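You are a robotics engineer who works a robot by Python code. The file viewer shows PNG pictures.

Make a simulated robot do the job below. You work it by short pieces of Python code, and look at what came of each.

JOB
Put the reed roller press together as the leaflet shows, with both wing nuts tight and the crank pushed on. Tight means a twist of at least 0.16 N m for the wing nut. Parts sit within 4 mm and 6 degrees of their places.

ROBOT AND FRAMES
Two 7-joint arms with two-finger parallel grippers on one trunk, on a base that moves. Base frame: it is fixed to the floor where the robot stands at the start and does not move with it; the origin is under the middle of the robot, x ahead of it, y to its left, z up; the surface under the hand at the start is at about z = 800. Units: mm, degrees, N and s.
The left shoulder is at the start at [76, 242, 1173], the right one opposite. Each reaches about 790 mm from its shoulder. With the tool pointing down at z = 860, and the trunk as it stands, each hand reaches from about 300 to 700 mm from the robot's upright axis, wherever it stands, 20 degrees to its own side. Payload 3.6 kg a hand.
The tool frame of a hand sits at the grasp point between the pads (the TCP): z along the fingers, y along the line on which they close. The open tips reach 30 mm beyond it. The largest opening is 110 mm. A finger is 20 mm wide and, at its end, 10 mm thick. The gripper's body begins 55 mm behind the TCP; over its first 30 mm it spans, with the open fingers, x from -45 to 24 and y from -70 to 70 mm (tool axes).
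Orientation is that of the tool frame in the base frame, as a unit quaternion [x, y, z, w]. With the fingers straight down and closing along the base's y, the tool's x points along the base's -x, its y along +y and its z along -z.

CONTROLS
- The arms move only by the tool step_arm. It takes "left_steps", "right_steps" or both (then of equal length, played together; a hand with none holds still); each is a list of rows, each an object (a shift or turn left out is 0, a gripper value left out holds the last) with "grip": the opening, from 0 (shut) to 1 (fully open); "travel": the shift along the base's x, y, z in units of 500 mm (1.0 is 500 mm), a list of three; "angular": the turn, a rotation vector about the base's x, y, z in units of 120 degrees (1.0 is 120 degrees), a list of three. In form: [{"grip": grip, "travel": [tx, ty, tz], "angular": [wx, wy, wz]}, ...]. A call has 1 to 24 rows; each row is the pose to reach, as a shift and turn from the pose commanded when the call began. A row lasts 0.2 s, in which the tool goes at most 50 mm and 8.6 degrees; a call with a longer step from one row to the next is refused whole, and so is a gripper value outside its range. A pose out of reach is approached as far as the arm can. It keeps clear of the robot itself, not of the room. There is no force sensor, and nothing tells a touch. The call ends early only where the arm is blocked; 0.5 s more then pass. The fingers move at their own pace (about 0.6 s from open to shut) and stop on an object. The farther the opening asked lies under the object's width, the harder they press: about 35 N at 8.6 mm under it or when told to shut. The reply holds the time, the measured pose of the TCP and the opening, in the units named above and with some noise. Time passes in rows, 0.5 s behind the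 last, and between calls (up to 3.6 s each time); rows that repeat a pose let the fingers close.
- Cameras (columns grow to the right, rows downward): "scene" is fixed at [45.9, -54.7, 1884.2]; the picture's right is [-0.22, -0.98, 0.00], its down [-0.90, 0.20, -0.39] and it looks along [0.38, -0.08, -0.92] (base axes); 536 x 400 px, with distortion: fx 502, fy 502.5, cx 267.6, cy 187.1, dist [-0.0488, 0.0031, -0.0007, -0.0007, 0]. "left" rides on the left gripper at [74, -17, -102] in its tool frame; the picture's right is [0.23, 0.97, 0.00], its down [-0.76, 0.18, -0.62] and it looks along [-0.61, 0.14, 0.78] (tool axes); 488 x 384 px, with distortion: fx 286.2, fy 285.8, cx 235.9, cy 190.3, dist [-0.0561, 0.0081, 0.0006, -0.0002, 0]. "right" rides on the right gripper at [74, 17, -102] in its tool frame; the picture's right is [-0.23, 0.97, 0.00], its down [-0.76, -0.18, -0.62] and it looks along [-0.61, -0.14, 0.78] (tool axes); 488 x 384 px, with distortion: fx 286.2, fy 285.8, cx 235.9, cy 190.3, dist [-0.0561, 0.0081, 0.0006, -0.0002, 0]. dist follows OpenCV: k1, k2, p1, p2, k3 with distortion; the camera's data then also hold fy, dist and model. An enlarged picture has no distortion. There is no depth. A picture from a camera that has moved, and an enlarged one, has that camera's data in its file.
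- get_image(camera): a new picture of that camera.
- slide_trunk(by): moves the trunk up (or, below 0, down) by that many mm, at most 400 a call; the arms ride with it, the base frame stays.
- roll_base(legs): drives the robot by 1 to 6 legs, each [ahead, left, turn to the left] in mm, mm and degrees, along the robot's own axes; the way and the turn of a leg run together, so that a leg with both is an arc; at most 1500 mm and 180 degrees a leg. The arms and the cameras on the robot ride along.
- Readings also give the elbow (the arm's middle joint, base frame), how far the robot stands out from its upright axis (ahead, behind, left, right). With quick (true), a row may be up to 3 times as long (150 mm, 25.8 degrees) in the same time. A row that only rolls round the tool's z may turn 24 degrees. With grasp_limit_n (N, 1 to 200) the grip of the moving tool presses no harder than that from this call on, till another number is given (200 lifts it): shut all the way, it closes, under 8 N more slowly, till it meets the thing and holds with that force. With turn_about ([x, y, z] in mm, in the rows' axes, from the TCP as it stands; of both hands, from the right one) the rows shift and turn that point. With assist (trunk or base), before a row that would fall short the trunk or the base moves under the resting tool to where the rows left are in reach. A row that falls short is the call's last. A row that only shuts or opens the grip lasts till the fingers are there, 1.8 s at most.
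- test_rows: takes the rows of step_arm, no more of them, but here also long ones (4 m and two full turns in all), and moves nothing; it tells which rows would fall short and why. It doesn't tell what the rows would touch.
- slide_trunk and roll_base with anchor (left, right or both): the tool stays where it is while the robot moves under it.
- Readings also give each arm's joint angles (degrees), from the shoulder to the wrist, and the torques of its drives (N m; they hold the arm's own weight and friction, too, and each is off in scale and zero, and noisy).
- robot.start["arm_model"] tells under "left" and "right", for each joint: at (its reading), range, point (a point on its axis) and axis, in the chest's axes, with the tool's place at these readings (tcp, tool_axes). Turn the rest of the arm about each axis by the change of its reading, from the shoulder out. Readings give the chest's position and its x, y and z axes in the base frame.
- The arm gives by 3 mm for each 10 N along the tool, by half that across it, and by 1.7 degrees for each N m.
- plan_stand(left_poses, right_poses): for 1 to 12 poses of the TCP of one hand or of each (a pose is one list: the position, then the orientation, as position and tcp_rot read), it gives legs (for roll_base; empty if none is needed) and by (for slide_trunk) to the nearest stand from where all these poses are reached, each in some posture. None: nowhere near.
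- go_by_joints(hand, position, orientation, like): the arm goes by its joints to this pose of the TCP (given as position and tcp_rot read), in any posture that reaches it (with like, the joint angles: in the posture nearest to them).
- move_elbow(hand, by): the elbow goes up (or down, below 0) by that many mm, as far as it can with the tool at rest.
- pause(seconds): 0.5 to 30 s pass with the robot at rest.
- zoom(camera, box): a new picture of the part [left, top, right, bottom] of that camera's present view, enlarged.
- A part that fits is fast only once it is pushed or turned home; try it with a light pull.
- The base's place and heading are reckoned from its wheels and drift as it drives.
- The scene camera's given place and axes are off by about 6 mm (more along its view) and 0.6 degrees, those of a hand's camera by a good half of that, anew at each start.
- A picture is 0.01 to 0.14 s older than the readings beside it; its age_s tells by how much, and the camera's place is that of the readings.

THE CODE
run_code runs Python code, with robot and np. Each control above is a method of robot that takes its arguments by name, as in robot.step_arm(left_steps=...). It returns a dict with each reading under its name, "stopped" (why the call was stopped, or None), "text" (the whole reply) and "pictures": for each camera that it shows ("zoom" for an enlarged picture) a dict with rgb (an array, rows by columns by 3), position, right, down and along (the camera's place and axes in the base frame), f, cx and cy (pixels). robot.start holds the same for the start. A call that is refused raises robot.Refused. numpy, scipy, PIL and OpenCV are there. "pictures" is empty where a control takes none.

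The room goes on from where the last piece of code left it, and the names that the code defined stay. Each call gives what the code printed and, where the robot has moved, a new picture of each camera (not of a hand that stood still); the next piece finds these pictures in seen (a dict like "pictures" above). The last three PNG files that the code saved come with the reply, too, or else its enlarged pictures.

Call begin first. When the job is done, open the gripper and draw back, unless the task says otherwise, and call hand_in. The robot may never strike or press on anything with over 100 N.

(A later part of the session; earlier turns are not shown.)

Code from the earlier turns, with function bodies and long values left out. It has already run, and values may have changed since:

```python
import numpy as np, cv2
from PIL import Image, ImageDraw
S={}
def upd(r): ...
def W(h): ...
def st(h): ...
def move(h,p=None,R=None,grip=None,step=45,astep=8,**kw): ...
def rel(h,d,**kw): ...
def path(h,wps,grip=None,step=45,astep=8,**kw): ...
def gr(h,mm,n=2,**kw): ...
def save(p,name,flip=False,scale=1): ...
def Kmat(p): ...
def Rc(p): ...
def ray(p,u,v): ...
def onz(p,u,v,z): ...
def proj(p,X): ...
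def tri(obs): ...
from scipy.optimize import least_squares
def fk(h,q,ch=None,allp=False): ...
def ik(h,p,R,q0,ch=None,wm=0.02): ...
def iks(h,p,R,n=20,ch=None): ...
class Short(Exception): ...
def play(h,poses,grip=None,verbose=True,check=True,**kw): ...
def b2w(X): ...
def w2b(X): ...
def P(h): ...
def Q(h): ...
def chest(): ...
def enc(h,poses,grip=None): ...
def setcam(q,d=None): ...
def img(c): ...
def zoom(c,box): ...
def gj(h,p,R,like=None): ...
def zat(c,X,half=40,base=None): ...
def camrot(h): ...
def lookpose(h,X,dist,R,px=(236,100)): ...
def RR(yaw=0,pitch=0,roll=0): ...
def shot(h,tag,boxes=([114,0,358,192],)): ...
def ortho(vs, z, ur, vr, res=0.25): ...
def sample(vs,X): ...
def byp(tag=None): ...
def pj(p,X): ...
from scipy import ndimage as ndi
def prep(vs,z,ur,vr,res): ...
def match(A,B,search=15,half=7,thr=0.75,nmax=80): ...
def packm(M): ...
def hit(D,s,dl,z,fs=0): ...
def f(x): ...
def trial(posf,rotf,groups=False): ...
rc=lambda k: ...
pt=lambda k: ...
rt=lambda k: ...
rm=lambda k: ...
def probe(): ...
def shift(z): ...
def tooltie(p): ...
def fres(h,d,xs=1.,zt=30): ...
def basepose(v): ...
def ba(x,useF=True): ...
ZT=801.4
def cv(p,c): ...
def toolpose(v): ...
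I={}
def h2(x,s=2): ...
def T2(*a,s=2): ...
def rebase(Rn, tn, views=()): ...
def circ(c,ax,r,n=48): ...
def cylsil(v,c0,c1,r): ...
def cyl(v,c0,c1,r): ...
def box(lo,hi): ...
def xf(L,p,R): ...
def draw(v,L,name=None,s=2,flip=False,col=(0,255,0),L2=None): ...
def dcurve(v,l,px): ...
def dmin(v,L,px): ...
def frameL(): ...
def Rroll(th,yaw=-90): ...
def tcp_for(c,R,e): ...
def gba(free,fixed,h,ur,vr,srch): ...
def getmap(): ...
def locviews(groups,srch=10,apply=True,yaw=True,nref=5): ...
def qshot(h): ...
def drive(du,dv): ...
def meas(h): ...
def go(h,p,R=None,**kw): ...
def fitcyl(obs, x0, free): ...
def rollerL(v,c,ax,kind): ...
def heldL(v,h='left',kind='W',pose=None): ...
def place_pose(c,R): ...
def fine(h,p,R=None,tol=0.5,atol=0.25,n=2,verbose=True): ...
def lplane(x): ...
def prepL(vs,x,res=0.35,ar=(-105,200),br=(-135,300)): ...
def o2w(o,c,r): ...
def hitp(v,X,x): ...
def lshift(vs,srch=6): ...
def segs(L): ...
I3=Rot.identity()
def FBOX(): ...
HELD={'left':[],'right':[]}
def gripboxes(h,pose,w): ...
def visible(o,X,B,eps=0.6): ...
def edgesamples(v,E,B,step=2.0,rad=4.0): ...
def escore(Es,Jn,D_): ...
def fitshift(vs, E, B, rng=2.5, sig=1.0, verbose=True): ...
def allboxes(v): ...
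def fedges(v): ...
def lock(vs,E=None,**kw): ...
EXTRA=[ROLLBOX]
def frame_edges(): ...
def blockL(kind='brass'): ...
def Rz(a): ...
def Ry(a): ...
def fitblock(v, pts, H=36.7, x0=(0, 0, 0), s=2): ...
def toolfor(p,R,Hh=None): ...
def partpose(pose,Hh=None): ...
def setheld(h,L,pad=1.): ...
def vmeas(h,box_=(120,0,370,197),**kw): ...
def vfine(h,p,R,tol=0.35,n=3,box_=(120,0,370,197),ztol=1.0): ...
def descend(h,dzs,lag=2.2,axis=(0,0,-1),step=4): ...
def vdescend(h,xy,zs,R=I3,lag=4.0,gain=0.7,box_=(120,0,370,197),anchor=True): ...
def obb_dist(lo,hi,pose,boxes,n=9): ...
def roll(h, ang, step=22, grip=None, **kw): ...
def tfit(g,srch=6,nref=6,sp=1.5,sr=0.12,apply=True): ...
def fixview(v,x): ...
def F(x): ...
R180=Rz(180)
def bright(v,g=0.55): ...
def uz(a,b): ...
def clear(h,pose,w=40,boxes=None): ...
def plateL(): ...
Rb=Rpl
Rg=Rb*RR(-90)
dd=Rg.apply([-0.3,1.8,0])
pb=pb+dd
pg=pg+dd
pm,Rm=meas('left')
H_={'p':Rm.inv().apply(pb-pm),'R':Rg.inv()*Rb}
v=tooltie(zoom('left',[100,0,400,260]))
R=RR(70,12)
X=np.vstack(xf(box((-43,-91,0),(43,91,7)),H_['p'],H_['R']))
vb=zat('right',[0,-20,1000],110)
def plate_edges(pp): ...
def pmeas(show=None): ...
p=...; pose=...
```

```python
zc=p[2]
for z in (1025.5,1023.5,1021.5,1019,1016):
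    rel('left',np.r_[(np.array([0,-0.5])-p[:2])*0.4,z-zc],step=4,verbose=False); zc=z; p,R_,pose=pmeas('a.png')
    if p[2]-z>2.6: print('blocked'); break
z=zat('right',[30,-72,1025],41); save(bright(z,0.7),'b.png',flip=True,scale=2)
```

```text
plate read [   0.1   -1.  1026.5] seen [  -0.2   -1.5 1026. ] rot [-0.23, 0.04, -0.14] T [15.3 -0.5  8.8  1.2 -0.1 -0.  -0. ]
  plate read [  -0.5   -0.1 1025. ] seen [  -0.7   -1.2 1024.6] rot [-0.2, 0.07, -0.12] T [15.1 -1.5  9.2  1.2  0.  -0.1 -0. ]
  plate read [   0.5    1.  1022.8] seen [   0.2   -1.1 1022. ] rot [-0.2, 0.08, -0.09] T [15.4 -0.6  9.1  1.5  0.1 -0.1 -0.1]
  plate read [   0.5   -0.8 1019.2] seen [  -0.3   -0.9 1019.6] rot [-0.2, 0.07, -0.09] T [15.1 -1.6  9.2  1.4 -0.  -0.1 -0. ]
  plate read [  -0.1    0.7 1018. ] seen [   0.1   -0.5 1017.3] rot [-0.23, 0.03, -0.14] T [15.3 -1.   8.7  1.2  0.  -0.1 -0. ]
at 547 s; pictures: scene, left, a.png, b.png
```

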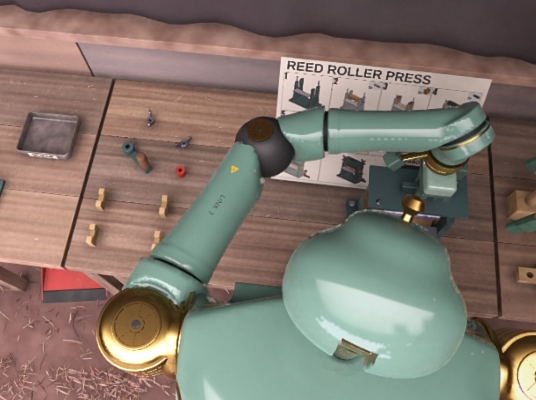

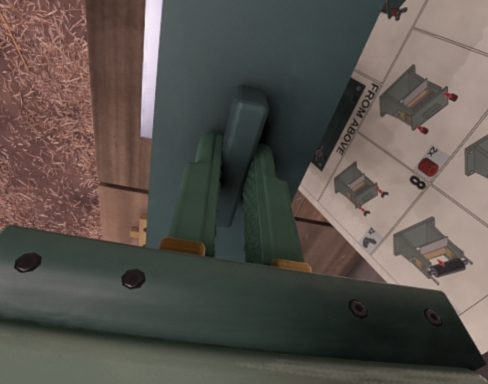

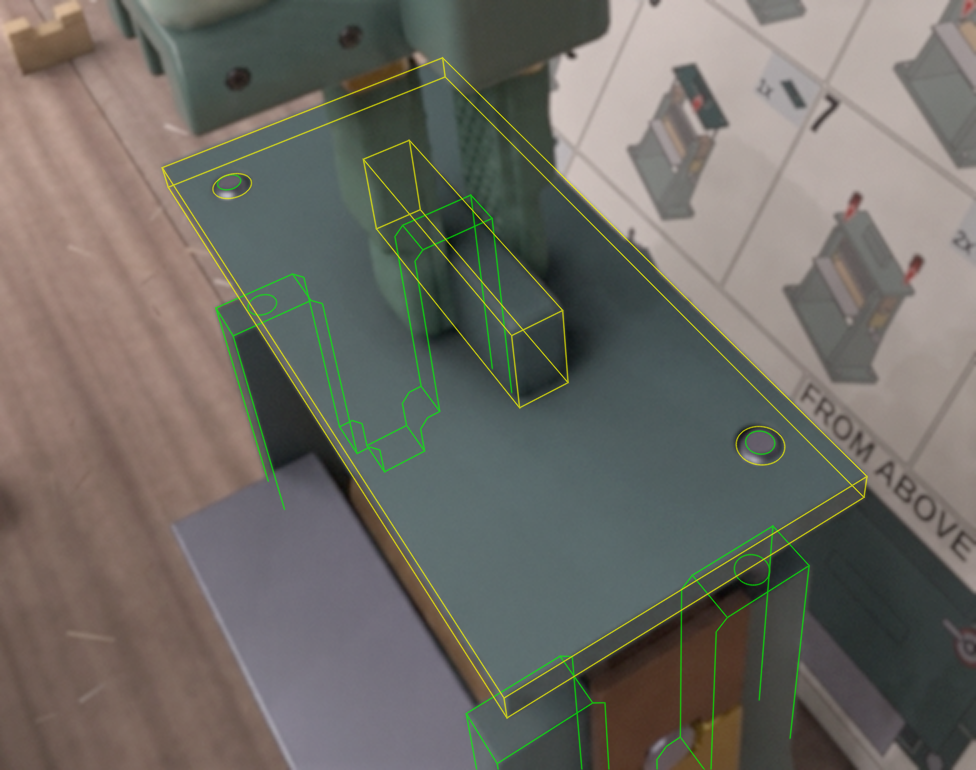

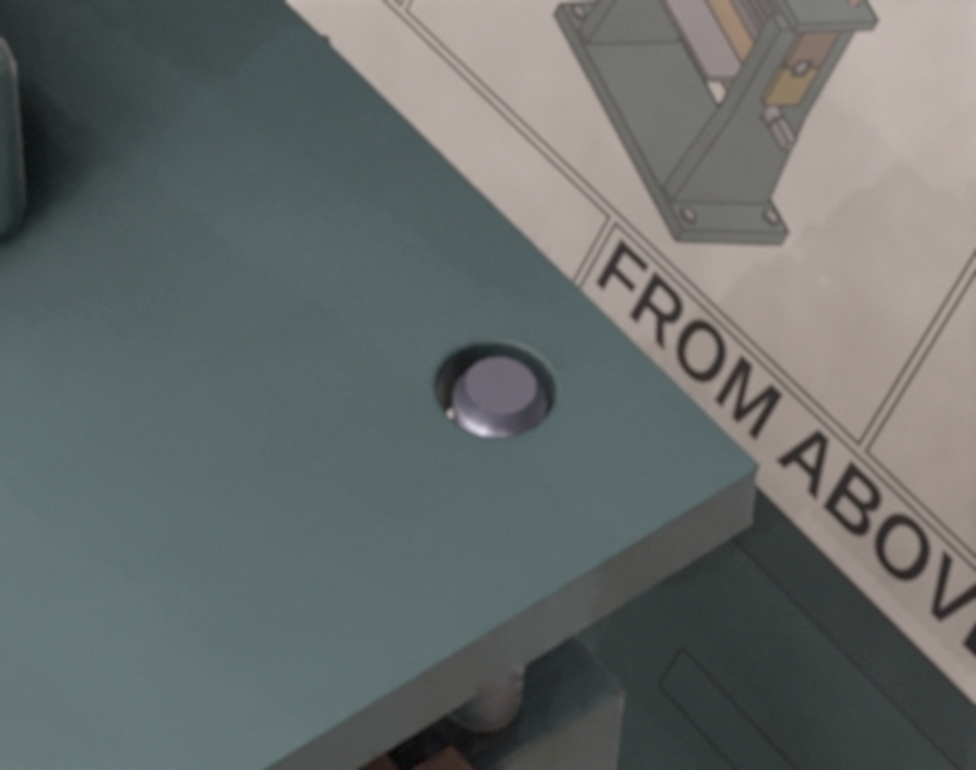

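```python
for z in (1010,1003,996,991,988,986):
    rel('left',np.r_[(np.array([0,-0.3])-p[:2])*0.4,z-zc],step=4,verbose=False); zc=z; p,R_,pose=pmeas('a.png')
    if p[2]-z>2.8: print('stopped'); break
```

```text
plate read [   0.6    0.4 1011.2] seen [   0.4   -0.1 1011.5] rot [-0.18, 0.12, -0.07] T [15.  -0.3  8.6  1.4 -0.1  0.1 -0.1]
  plate read [   0.    -0.3 1004.8] seen [  -0.2   -0.4 1005.1] rot [-0.2, 0.1, -0.15] T [15.2 -1.7  9.2  1.1 -0.  -0.1  0. ]
  plate read [  0.3   0.7 997.6] seen [ -0.9   0.1 998. ] rot [-0.3, 0.06, -0.08] T [15.5 -0.4  9.4  1.5 -0.1  0.2 -0.1]
  plate read [  0.8   0.8 992.3] seen [  0.3   0.3 992.5] rot [-0.24, 0.11, -0.08] T [15.3 -1.1  8.9  1.7 -0.1  0.1 -0.1]
  plate read [  0.8   1.7 991.2] seen [  0.5   0.1 990.9] rot [-0.06, 0.11, -0.05] T [14.6 -0.7  7.8  1.4 -0.2  0.1 -0.1]
stopped
at 554 s; pictures: scene, left, a.png
```

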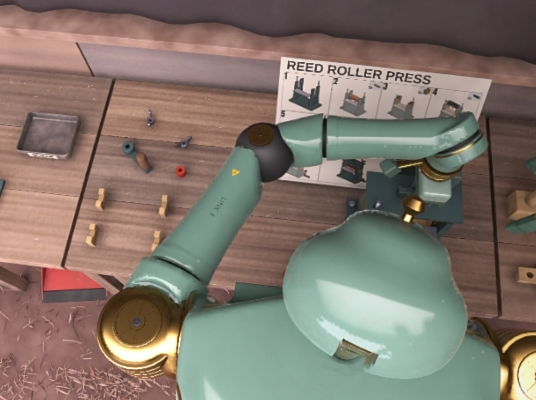

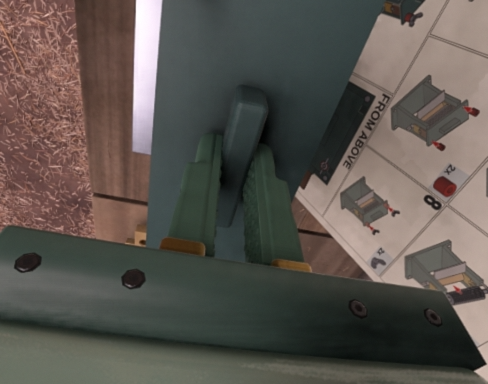

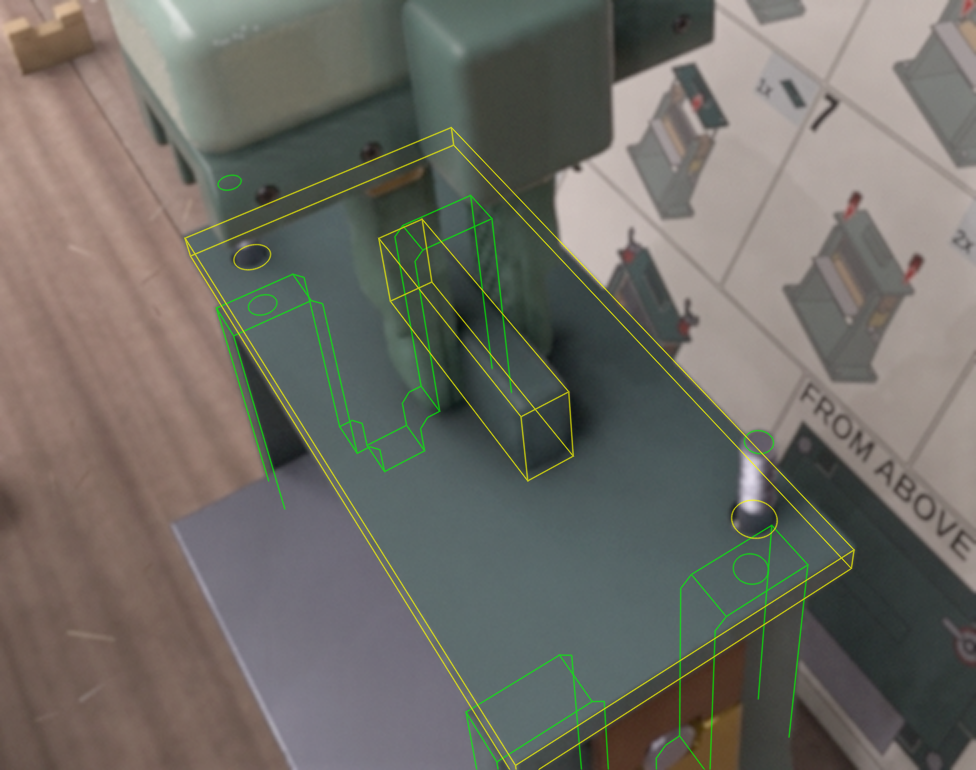

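```python
rel('left',[0,0,1.5],verbose=False); gr('left',30,n=3,verbose=False)
rel('left',[0,0,30],step=10,verbose=False); rel('left',[0,0,50],step=30); HELD['left']=[]
ZP=989.4
EXTRA.append((np.array([0,0,ZP]),I3,np.array([-42.6,-90.6,0]),np.array([42.6,90.6,6.9]))); EXTRA.append((np.array([0,0,ZP]),I3,np.array([-7,-35,0]),np.array([7,35,29.5])))
path('left',[([0,250,1100],RR(-120,0))],grip=44/110)
vb=zat('right',[0,-10,1005],100); lock(vb); draw(bright(vb,0.7),frameL(),'a.png',flip=True,L2=xf(plateL(),np.array([0,0,ZP]),I3))
R=RR(-100,0);p=lookpose('left',[110,510,810],240,R);print(p)
move('left',p,R); g=qshot('left'); x=tfit(g)
for k,X in (('red2b',[75,510,812]),('w1b',[150,516,812])):
    I[k]=zat('left',X,41); fixview(I[k],x)
save(I['red2b'],'b.png',scale=2);save(I['w1b'],'c.png',scale=2)
```

```text
left pos [  -1.   -1. 1112.] err [-2.  -1.9  0.5] rot err [ 0.1  0.1 -0.1] w 29.7 J [ 101.5  -18.7  -77.8   69.3 -134.4  126.5  133.1]
left pos [  -2.3  244.9 1098.6] err [-2.3 -5.1 -1.4] rot err [-0.  0. -0.] w 43.7 J [  99.8   27.6  -78.9  116.1 -125.8  124.5  105.2]
edge fit n 105 shift [0.37, -1.63, -0.07] score 0.79 vs 0.56
[109.3 519.7 932.2]
left pos [109.3 517.4 934. ] err [-0.  -2.3  1.8] rot err [ 0.2 -0.1 -0.2] w 43.7 J [  81.    57.6  -83.2   92.8 -130.2  100.6   83.5]
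tfit n 158 [0.94, -0.42, 1.06, -0.01, -0.02, 0.01] med 0.11 inl 157
at 562 s; pictures: scene, left, a.png, b.png, c.png
```

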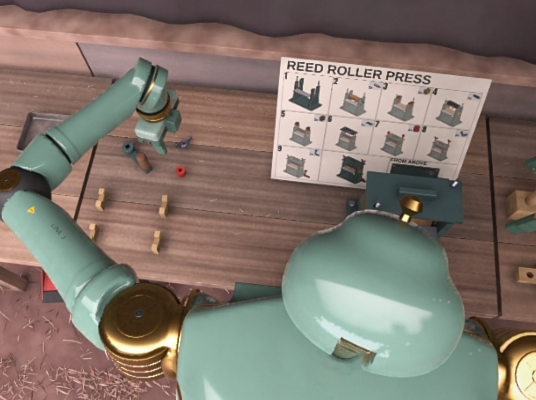

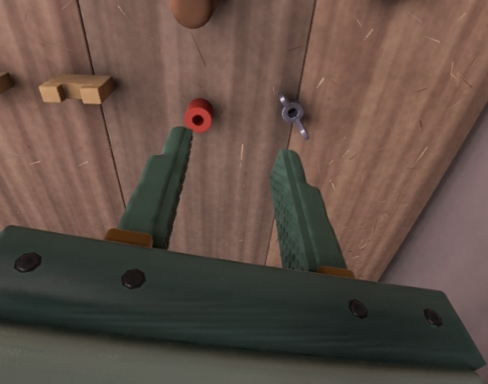

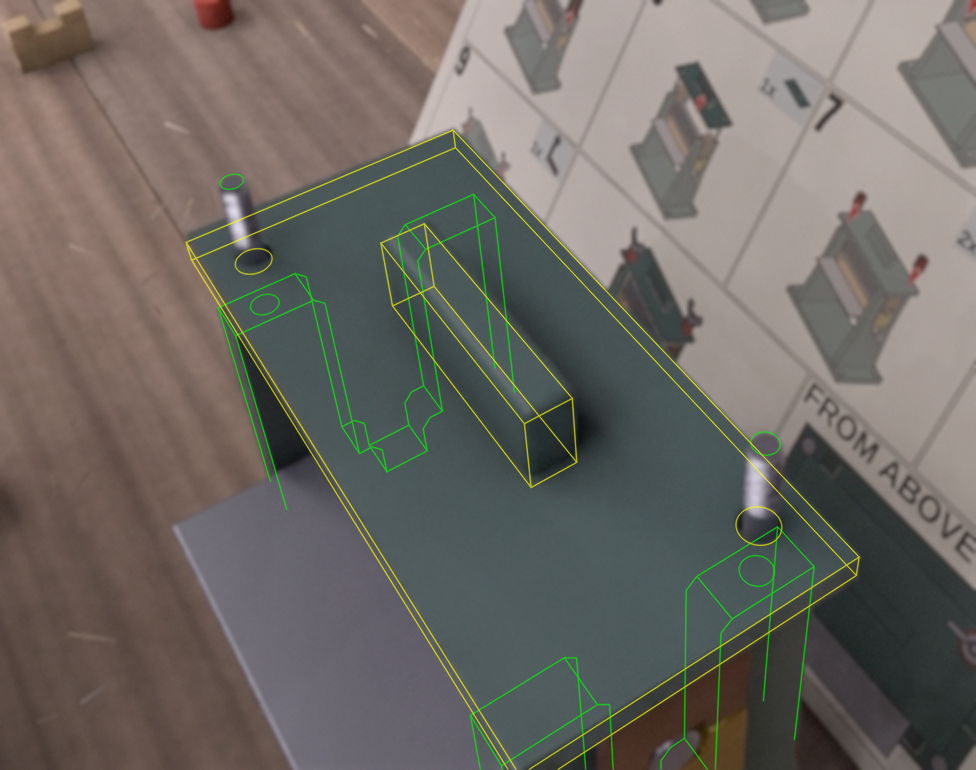

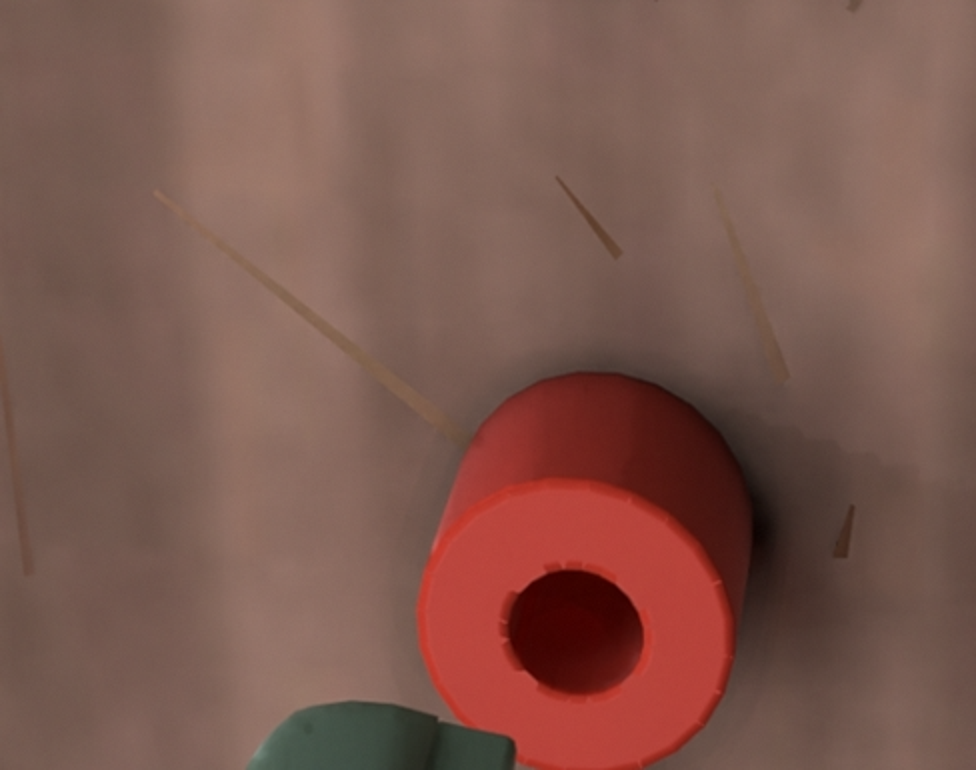

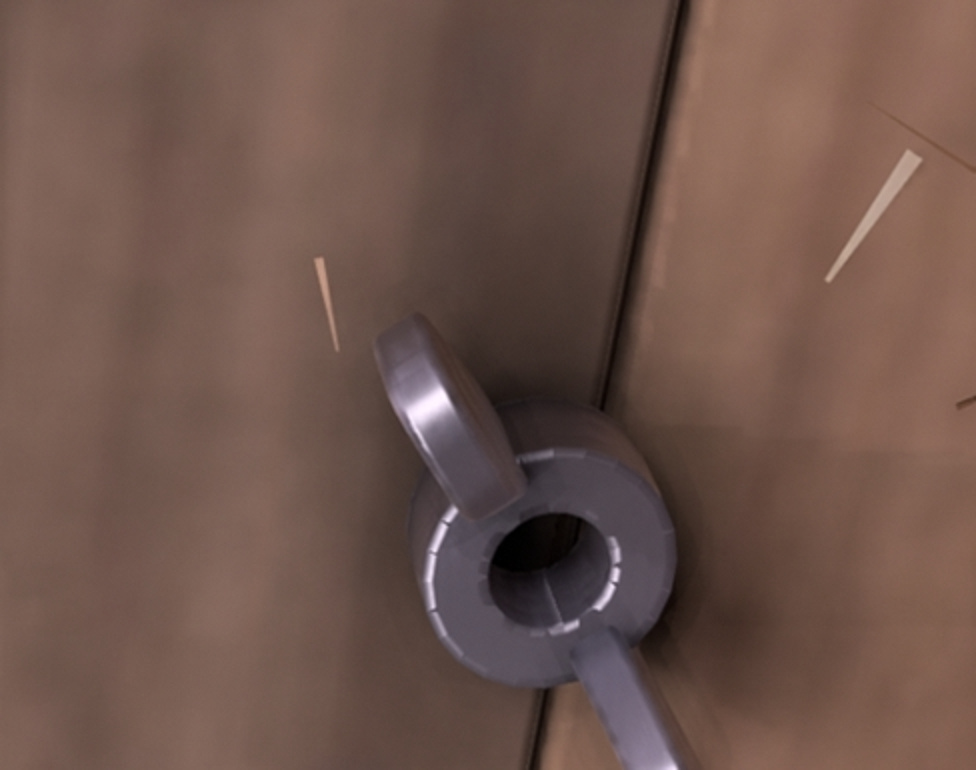

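```python
V=I['red2b']
def F(x):
    c=np.array([x[0],x[1],ZT]);top=c+[0,0,x[2]];Z=[0,0,1]
    o=[dmin(V,[circ(top,Z,x[3],200)],(h2(u),h2(v))) for u,v in [(418,615),(737,628),(575,478),(690,730),(460,722)]]
    o+=[dmin(V,[circ(top,Z,x[4],200)],(h2(u),h2(v))) for u,v in [(509,630),(644,632),(575,570),(580,694)]]
    o+=[dmin(V,[circ(c,Z,x[3],200)],(h2(u),h2(v))) for u,v in [(592,372),(700,415),(500,405)]]
    return o
s=least_squares(F,[75,505,20,11,4.7]); print(s.x.round(2).tolist(),s.fun); SL=s.x
def sleeveL(v,p,R=I3,H=None):
    H=H or SL[2]; p=np.array(p,float); top=p+R.apply([0,0,H]); return cyl(v,p,top,SL[3])+[circ(top,R.apply([0,0,1]),SL[4])]
pb=np.array([SL[0],SL[1],ZT]); Rg=RR(-120); pg=pb+[0,0,6+30]-x[:3]
print(clear('left',(pg,Rg)))
move('left',pg+[0,0,30],Rg); fine('left',pg+[0,0,22],Rg,n=1)
v=zat('left',pb+[0,0,12],55); draw(v,sleeveL(v,pb-x[:3]),'a.png')
```

```text
[82.28, 495.71, 19.07, 10.82, 4.58] [ 0.5 -1.7 -0.5  2.7 -1.2  0.1 -0.6  1.2 -0.6 -0.3  0.3  0. ]
{'rail': 136.3, 'motor': 139.5, 'body': 116.2, 'cam': 148.8, 'fing': 170.1, 'fing2': 199.3, 'wrist': 125.4}
left pos [ 81.  493.4 867.2] err [-0.4 -2.7  0.9] rot err [0.2 0.1 0. ] w 43.7 J [  73.7   56.8  -86.2   96.8 -131.9   90.7   74.1]
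left fine [ 81.2 497.8 858. ] left err [-0.1  1.7 -0.4] [0.27, 0.05, 0.04] n 1 w 43.7
at 566 s; pictures: scene, left, a.png
```

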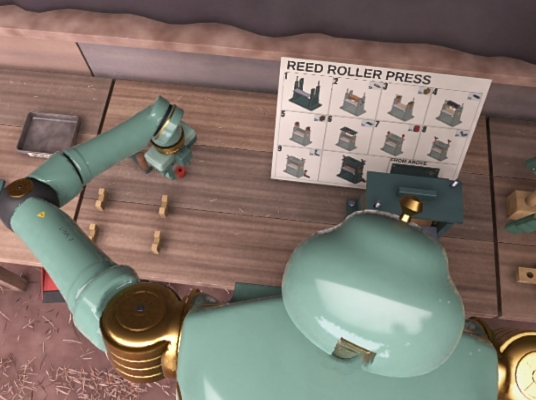

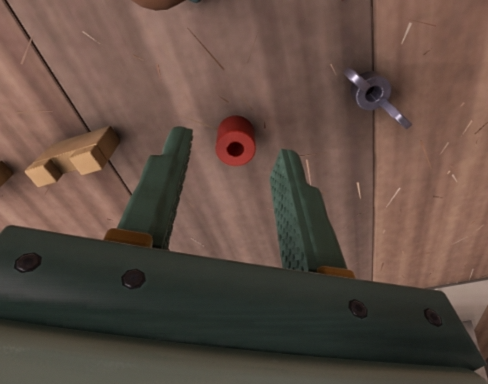

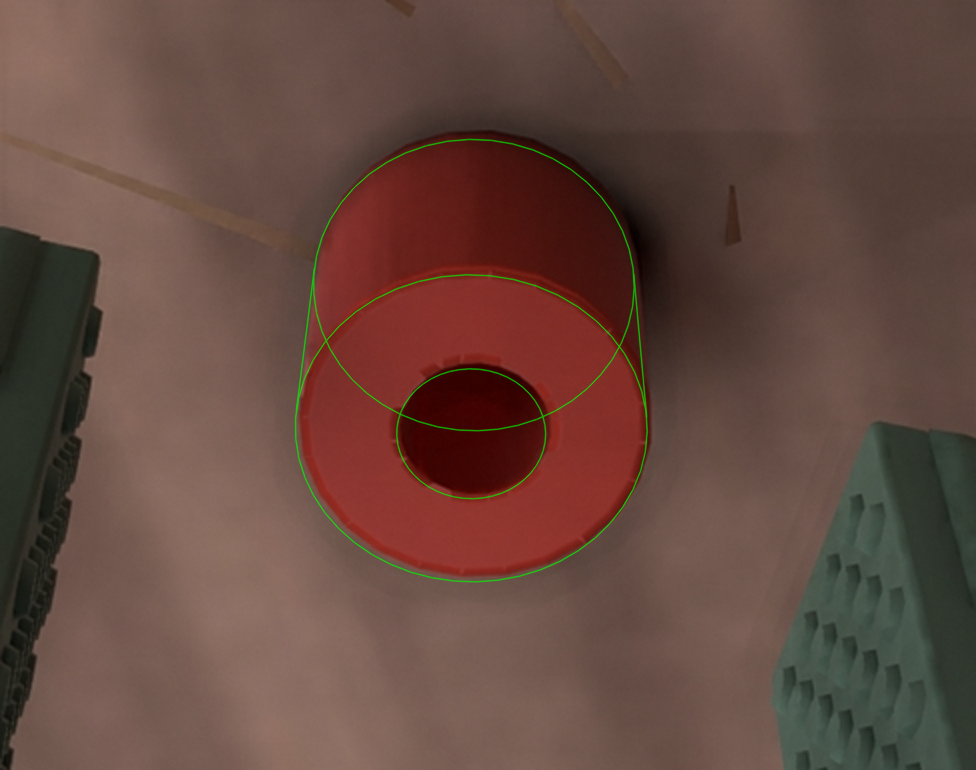

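```python
pbr=pb-x[:3]+Rg.apply([0.4,0.1,0]); pg=pbr+[0,0,36]
move('left',pg+[0,0,3],Rg,step=12,verbose=False); fine('left',pg,Rg,n=2)
gr('left',0,n=4); pm,Rm=meas('left')
H_={'p':Rm.inv().apply(pbr-pm),'R':RR(0).inv()}; H_['p'][1]=0; print(H_['p'])
rel('left',[0,0,60],step=15); upd(robot.pause(seconds=0.5))
v=tooltie(zoom('left',[195,105,285,176])); I['t8']=v; draw(v,sleeveL(v,H_['p'],H_['R']),'a.png')
```

```text
left fine [ 82.  496.3 837.1] left err [ 0.4 -0.1  0.8] [-0.29, 0.03, -0.37] n 2 w 43.7
left pos [ 82.2 496.8 837.2] err [0.1 0.5 0.1] rot err [ 0.5 -0.   0. ] w 19.7 J [  70.1   55.   -86.2   92.8 -132.    86.4   73.7]
[-0.2  0.  37.4]
left pos [ 80.3 496.3 897.4] err [-1.7  0.   0.3] rot err [ 0.5 -0.   0. ] w 19.7 J [  76.6   58.5  -85.3   99.  -131.3   94.9   71.8]
at 573 s; pictures: scene, left, a.png
```

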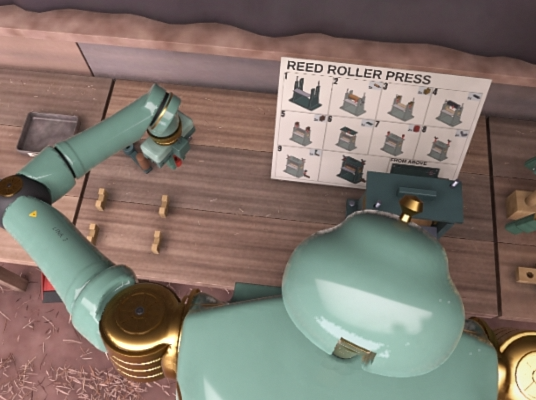

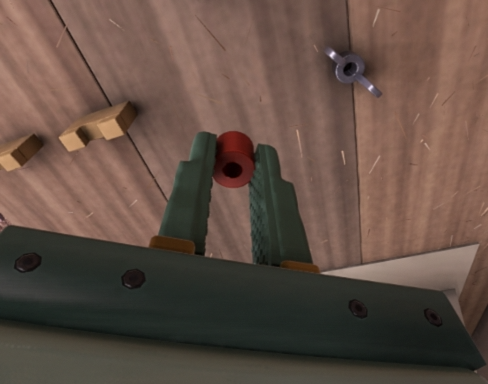

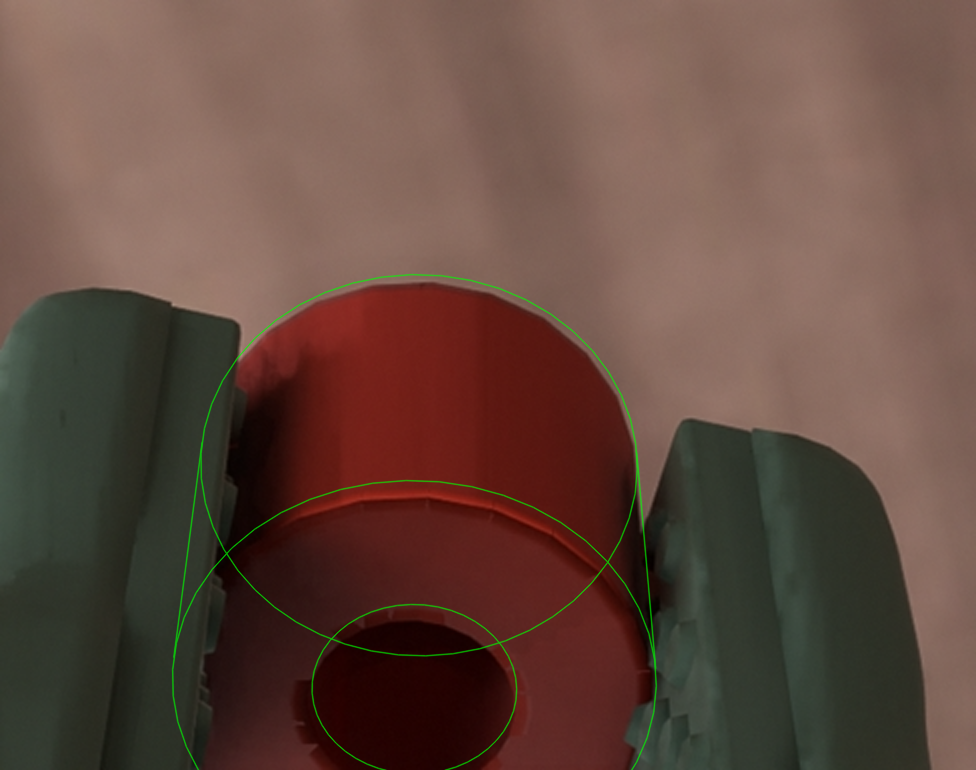

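```python
H_['p']=H_['p']+[-0.3,0,-0.4]
def cyloff(v,c,z0,z1,r,rng=3.0,dr=0.4):
    # sideways offset (mm) of an upright cylinder's outline in view v; returns (offset, unit direction, score)
    c=np.array(c[:2],float); d=c-v['position'][:2]; d/=np.linalg.norm(d); nrm=np.array([-d[1],d[0],0])
    ts=np.arange(-r-rng-1.5,r+rng+1.5,0.04); zs=np.arange(z0,z1+1e-6,0.25)
    X=np.r_[c,0]+ts[None,:,None]*nrm+zs[:,None,None]*np.array([0,0,1.])
    im,idx=sample([v],X); f=np.log(im.astype(np.float32)+15)
    f=ndi.gaussian_filter1d(f,4,axis=0); g=np.linalg.norm(ndi.gaussian_filter1d(f,3,axis=1,order=1),axis=2)
    g=(g/np.maximum(ndi.maximum_filter1d(g,40,axis=1),0.006)).mean(0)
    best=(-1,0,0)
    for o in np.arange(-rng,rng,0.04):
        for rr in np.arange(r-dr,r+dr+.01,0.04):
            s=np.interp([o-rr,o+rr],ts,g).sum()/2
            if s>best[0]: best=(s,o,rr)
    return best[1],nrm,best[0],best[2]
def sleevebox(): 
    return [(H_['p']-[11,11,20],H_['p']+[11,11,0])]
HELD['left']=sleevebox()
sL=np.array([-29.8,72.4]); sR=np.array([29.8,-72.3])
R=RR(85,28);p=lookpose('right',[-30,72,1020],330,R,px=(236,150));print(p)
move('right',p,R)
path('left',[toolfor([20,400,1060],Rz(-140)),toolfor([-30,200,1075],Rz(180)),toolfor([sL[0],sL[1],1075],R180)],step=35)
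pose=fine('left',*toolfor([sL[0],sL[1],1058],R180),n=1)
pp=partpose(pose)
v=zat('left',[sL[0],sL[1],1035],50); draw(v,frameL()+cyl(v,[*sL,1000],[*sL,1024],4),'a.png',L2=sleeveL(v,*pp))
z=zat('right',[sL[0],sL[1],1035],41); draw(bright(z,0.7),cyl(z,[*sL,1000],[*sL,1024],4),'b.png',L2=sleeveL(z,*pp),flip=True)
print(cyloff(v,sL,1003,1022,4),cyloff(z,sL,1003,1022,4),cyloff(z,pp[0],pp[0][2]+0.5,pp[0][2]+5,10.8))
```

```text
[ -65.   -90.1 1138.7]
right pos [ -66.3  -91.7 1140.4] err [-1.2 -1.6  1.7] rot err [ 0.2  0.  -0. ] w 109.7 J [ 96.4  84.3 -66.7 135.2 -89.1  97.7 119.7]
left pos [ -27.9   72.7 1112.1] err [1.3 0.3 0.1] rot err [-0.2 -0.3  0.3] w 19.7 J [ 106.1   -3.6  -82.8   93.4 -120.5  118.    58. ]
left fine [ -30.2   72.3 1095.1] left err [-0.9 -0.1  0.2] [0.36, -0.14, -0.21] n 1 w 19.7
(np.float64(-0.1999999999999975), array([ 0.2, -1. ,  0. ]), np.float64(0.8554169088600923), np.float64(3.8800000000000003)) (np.float64(0.360000000000003), array([-1. ,  0.2,  0. ]), np.float64(0.9021511077880788), np.float64(3.6)) (np.float64(-2.84), array([-1. ,  0.2,  0. ]), np.float64(0.7944513857364313), np.float64(10.679999999999994))
at 581 s; pictures: scene, right, left, a.png, b.png
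```

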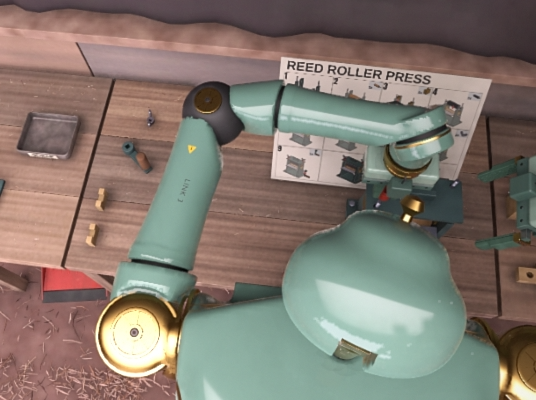

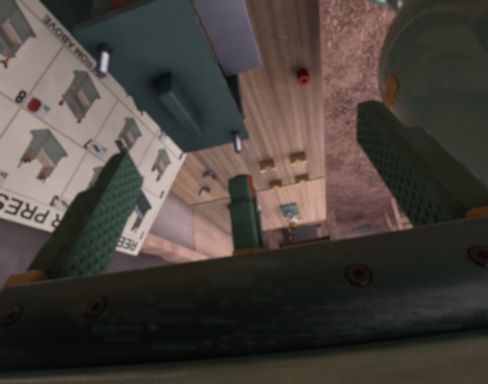

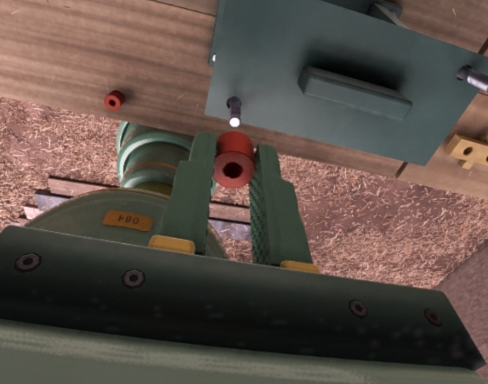

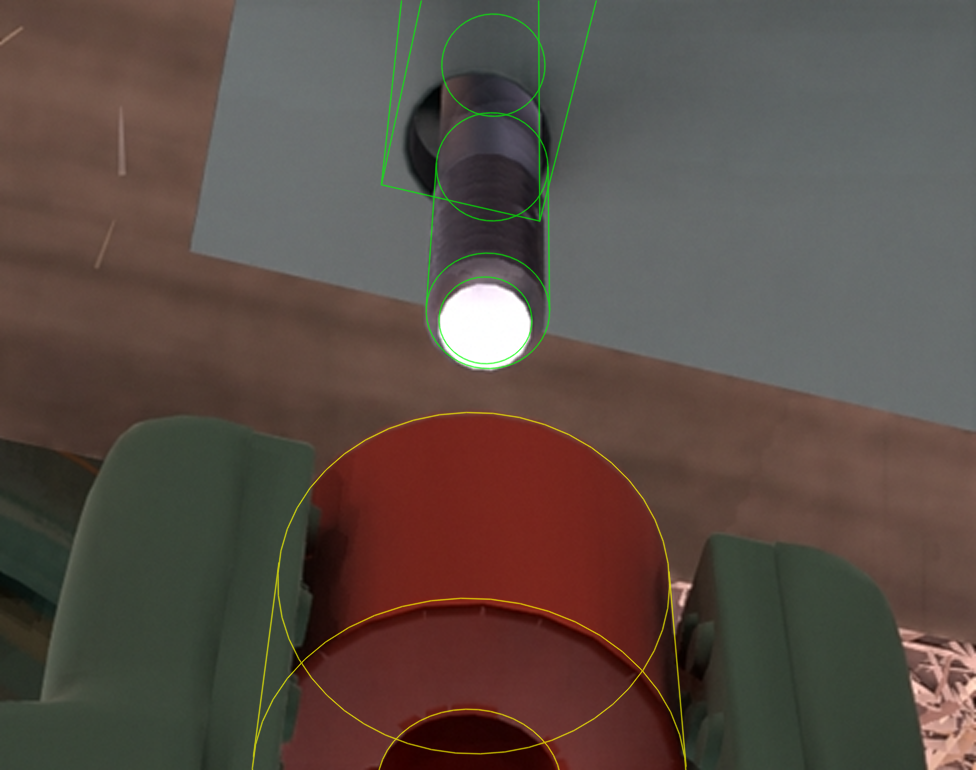

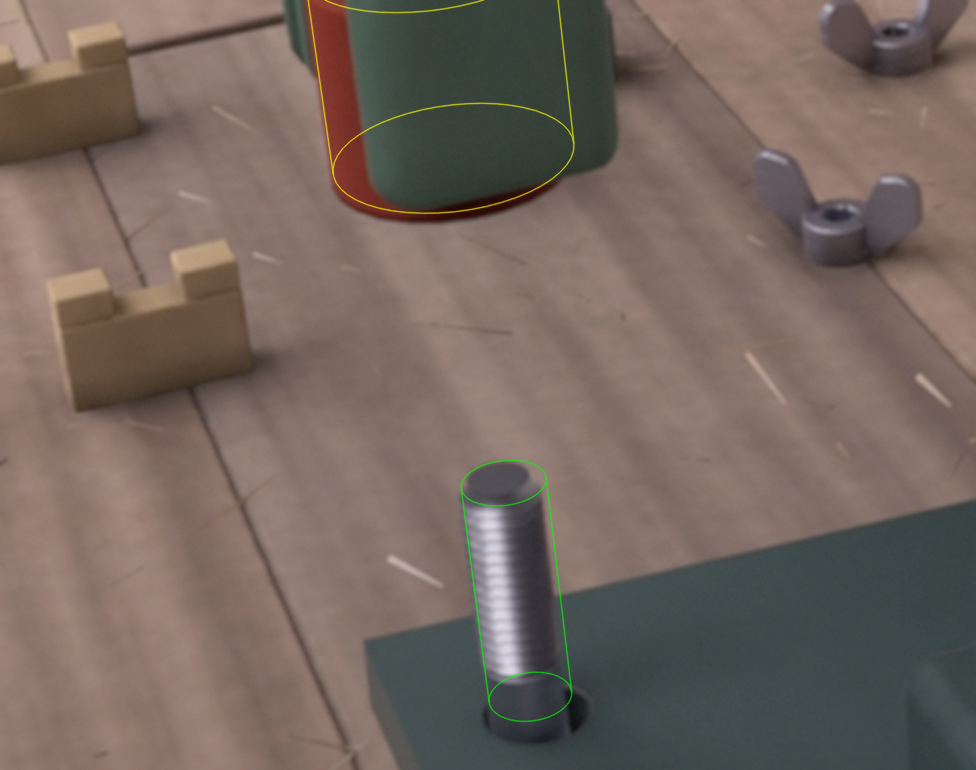

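```python
def rededge(v,c,z0,z1,side,r):
    c=np.array(c[:2],float); d=c-v['position'][:2]; d/=np.linalg.norm(d); nrm=np.array([-d[1],d[0],0])
    ts=np.arange(0,r+4,0.04); zs=np.arange(z0,z1+1e-6,0.25)
    im,idx=sample([v],np.r_[c,0]+side*ts[None,:,None]*nrm+zs[:,None,None]*np.array([0,0,1.])); f=im.astype(np.float32)+5
    red=np.log(f[...,0]/f[...,1]).mean(0); hi=red.max(); lo=red[-15:].mean(); k=np.where(red>(hi+lo)/2)[0].max()
    return side*(ts[k]-r)
def smeas(s,side=1,show=False):
    upd(robot.pause(seconds=0.7)); pose=meas('left'); pp=partpose(pose); zb=pp[0][2]
    v=zat('left',[s[0],s[1],1010],50); z=zat('right',[s[0],s[1],1022],41)
    o1,n1,s1,_=cyloff(v,s,1000,max(1003.5,min(1022,zb-21)),3.9,dr=0.25)
    o2,n2,s2,_=cyloff(z,s,1001,min(1022,zb-12) if zb>1016 else 1004,3.75,dr=0.25); o3=rededge(z,pp[0],zb+3,zb+10,side,10.8)
    e=pp[0][:2]-s; A=np.array([n1[:2],n2[:2]]); rel_=np.linalg.solve(A,A@e+[-o1,o3-o2])
    print('  z %.1f read'%zb,e,'seen',rel_.round(2).tolist(),'(%.2f %.2f %.2f sc %.2f %.2f)'%(o1,o2,o3,s1,s2),'T',np.array(S['left_joint torques']))
    if show: Image.fromarray(np.hstack([v['rgb'],bright(z,0.7)['rgb'][::-1,::-1]][:2] if v['rgb'].shape==z['rgb'].shape else [v['rgb']])).save('a.png')
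    return rel_,zb
e,zb=smeas(sL)
rel('left',np.r_[-e*0.7,1036-zb],step=8,verbose=False); e,zb=smeas(sL)
rel('left',np.r_[-e*0.6,1030-zb],step=4,verbose=False); e,zb=smeas(sL,show=True)
```

```text
z 1058.2 read [-0.9  0.1] seen [-0.67, 0.02] (-0.16 0.32 0.08 sc 0.84 0.87) T [13.7  0.6  8.9 -0.4 -0.  -0.1 -0.1]
  z 1035.4 read [-1.2 -1.4] seen [-1.16, -0.89] (0.44 0.32 0.36 sc 0.78 0.85) T [14.1  0.7  8.6 -0.5 -0.1 -0.1 -0. ]
  z 1030.4 read [-0.5 -0.7] seen [-0.3, -0.38] (0.32 0.36 0.24 sc 0.76 0.81) T [13.8  0.   8.8 -0.3 -0.  -0.1  0. ]
at 584 s; pictures: scene, left, a.png
```

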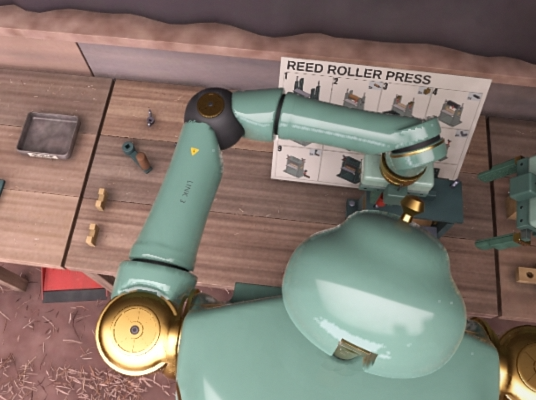

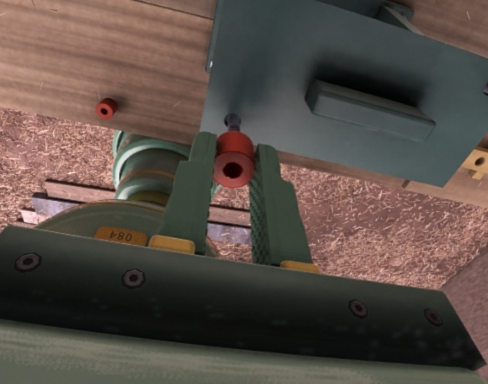

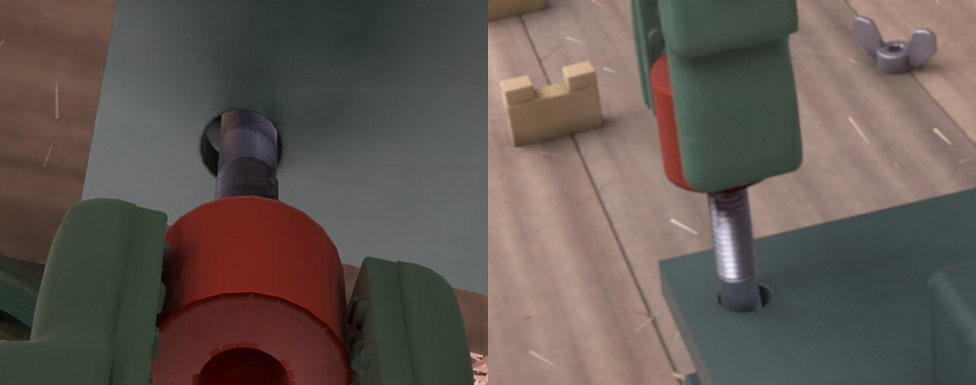

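```python
import inspect
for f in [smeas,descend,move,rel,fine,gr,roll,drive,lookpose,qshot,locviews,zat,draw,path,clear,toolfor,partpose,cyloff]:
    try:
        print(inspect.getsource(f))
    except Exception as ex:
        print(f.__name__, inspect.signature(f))
st()
```

```text
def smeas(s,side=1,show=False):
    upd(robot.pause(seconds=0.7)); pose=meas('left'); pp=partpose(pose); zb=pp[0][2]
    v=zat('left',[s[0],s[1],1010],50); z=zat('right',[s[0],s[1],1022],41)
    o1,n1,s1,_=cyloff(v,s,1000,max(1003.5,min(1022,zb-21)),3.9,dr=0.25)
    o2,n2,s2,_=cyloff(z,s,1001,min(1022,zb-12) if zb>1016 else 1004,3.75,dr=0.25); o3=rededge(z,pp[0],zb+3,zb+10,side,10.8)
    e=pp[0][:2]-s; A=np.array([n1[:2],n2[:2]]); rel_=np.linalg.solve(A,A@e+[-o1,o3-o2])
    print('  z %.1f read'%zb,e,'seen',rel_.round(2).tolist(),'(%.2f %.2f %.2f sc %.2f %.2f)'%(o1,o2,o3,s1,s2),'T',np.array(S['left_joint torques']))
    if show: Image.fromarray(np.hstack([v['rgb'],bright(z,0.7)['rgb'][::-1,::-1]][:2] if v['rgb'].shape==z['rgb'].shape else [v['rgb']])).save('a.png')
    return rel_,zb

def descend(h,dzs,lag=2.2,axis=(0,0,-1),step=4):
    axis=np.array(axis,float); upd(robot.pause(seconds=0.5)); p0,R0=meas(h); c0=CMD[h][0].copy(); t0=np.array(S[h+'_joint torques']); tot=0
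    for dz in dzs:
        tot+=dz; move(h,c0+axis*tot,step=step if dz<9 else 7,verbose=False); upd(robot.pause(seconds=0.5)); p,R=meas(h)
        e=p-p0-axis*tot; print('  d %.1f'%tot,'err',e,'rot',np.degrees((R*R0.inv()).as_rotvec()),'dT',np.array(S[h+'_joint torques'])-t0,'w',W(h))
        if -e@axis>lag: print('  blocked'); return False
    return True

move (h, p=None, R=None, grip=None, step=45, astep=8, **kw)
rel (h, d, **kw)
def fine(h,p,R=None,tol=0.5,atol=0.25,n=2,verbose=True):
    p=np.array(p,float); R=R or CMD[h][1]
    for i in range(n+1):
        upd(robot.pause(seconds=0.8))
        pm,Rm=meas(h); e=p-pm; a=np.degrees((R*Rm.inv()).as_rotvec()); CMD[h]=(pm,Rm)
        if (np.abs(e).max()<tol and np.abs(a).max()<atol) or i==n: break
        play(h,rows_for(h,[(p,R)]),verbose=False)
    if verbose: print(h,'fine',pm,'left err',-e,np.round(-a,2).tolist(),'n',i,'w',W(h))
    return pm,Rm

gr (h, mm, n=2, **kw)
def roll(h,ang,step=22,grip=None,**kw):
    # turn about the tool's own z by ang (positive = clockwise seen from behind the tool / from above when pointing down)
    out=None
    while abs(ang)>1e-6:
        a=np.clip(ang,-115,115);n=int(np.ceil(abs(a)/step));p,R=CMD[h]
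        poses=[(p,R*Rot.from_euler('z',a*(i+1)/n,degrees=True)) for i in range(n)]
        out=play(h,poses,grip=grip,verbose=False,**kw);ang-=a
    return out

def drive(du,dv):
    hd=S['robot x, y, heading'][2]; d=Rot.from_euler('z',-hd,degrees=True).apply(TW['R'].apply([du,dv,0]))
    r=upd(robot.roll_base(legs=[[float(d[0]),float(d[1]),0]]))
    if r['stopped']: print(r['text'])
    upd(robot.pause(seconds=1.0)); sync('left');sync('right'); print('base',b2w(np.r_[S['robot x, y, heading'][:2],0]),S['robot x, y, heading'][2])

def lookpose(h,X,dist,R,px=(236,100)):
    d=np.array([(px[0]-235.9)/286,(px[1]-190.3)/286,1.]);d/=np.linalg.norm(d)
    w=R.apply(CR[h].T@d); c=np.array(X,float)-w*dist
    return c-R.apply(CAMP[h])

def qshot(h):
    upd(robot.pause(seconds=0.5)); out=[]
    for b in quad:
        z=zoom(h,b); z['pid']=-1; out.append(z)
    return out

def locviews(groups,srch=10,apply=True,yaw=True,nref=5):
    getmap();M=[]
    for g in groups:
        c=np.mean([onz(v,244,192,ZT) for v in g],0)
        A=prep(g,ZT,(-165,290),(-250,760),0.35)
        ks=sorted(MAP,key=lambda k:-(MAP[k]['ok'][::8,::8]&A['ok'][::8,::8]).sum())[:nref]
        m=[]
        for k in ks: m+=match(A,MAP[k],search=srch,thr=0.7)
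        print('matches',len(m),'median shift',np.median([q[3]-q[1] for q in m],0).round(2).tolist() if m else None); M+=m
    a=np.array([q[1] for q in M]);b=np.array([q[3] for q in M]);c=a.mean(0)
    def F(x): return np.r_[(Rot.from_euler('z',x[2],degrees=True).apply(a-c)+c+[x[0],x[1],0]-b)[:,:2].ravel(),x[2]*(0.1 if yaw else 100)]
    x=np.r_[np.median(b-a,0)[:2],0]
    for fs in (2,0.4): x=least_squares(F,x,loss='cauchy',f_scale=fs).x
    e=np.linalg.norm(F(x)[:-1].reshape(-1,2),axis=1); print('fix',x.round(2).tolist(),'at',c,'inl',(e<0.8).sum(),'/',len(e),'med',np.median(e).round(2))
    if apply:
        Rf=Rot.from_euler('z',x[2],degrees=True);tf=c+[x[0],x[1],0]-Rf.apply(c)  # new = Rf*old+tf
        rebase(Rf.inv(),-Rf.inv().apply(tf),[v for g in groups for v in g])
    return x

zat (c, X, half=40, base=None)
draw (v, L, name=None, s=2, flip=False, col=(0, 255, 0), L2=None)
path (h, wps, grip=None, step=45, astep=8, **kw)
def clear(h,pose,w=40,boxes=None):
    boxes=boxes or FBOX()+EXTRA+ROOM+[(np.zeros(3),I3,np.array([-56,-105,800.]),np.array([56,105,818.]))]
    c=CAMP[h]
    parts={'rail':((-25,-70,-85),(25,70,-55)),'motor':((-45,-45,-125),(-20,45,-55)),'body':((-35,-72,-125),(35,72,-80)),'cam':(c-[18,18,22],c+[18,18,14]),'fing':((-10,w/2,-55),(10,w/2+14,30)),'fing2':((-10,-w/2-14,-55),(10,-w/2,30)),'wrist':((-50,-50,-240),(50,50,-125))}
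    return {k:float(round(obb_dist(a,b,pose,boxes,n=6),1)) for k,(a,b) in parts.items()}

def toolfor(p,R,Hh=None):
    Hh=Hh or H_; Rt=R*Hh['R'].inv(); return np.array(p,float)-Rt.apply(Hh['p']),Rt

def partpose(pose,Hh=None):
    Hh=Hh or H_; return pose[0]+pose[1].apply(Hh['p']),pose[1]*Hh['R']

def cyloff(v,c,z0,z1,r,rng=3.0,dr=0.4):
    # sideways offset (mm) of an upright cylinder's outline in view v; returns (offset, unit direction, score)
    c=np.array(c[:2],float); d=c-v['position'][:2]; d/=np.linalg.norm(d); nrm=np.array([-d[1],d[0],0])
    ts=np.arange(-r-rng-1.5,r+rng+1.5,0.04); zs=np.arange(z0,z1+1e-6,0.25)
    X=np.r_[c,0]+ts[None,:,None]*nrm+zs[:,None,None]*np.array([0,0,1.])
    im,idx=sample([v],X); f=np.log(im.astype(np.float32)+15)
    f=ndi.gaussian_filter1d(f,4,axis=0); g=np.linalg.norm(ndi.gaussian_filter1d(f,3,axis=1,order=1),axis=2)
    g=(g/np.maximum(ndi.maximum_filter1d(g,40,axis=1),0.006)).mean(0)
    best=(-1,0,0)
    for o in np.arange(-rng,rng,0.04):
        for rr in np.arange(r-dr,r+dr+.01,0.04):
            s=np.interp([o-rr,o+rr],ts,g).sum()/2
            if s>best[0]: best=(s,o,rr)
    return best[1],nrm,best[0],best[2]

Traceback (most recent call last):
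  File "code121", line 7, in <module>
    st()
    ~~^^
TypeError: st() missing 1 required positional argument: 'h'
at 584 s; pictures: none, as the robot has not moved
```

```python
e,zb=smeas(sL)
rel('left',np.r_[-e*0.5,1027.5-zb],verbose=False)
e,zb=smeas(sL,show=True)
```

```text
z 1030.4 read [-0.6 -0.8] seen [-0.31, -0.39] (0.32 0.40 0.24 sc 0.76 0.82) T [13.8  0.4  8.8  0.  -0.1 -0.1  0. ]
  z 1027.3 read [ 0.3 -0.1] seen [0.14, -0.69] (-0.56 0.44 0.44 sc 0.85 0.83) T [14.   0.5  8.9  0.2 -0.1 -0.1 -0. ]
at 586 s; pictures: scene, a.png
```

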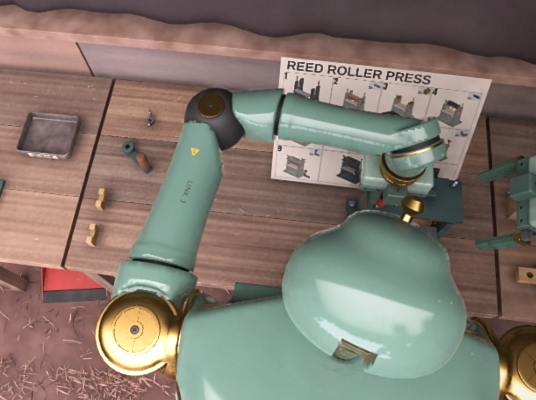

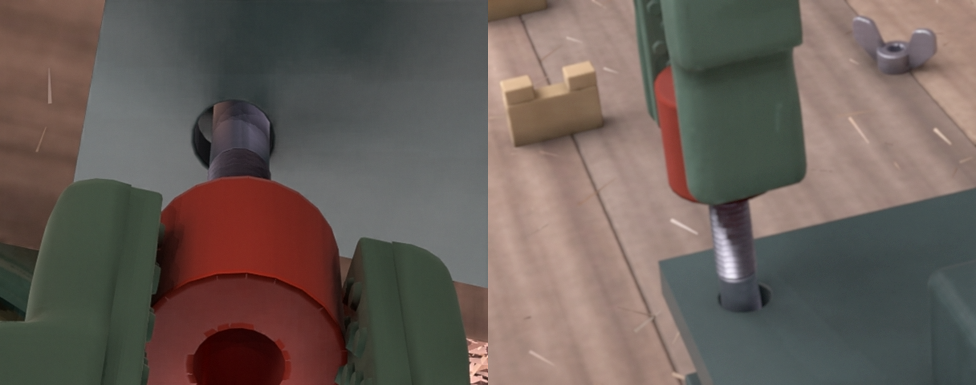

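```python
rel('left',np.r_[-e*0.6,-1.0],verbose=False)
e,zb=smeas(sL)
ok=descend('left',[2,2,2,3],lag=1.8)
e,zb=smeas(sL,show=True)
```

```text
z 1025.7 read [-1.2  0.1] seen [-0.37, -0.01] (-0.28 0.48 -0.36 sc 0.87 0.83) T [14.1 -0.3  8.5  0.3 -0.1 -0.1 -0. ]
  d 2.0 err [ 1.3  1.3 -0.7] rot [ 0.  0. -0.] dT [0.4 0.1 0.3 0.1 0.  0.  0. ] w 19.7
  d 4.0 err [ 0.5  0.5 -1.1] rot [-0. -0.  0.] dT [0.5 0.7 0.2 0.4 0.1 0.  0. ] w 19.7
  d 6.0 err [-0.3  0.5 -1.1] rot [0. 0. 0.] dT [0.1 0.3 0.  0.6 0.1 0.1 0. ] w 19.7
  d 9.0 err [0.6 1.3 0.2] rot [-0.1 -0.   0. ] dT [ 0.   0.  -0.7  0.1  0.1  0.2  0.1] w 19.7
  z 1016.9 read [-0.6  1.3] seen [0.19, 4.28] (2.72 0.36 0.24 sc 0.62 0.92) T [13.7  0.2  8.2  0.3  0.1  0.2  0. ]
at 593 s; pictures: scene, left, a.png
```

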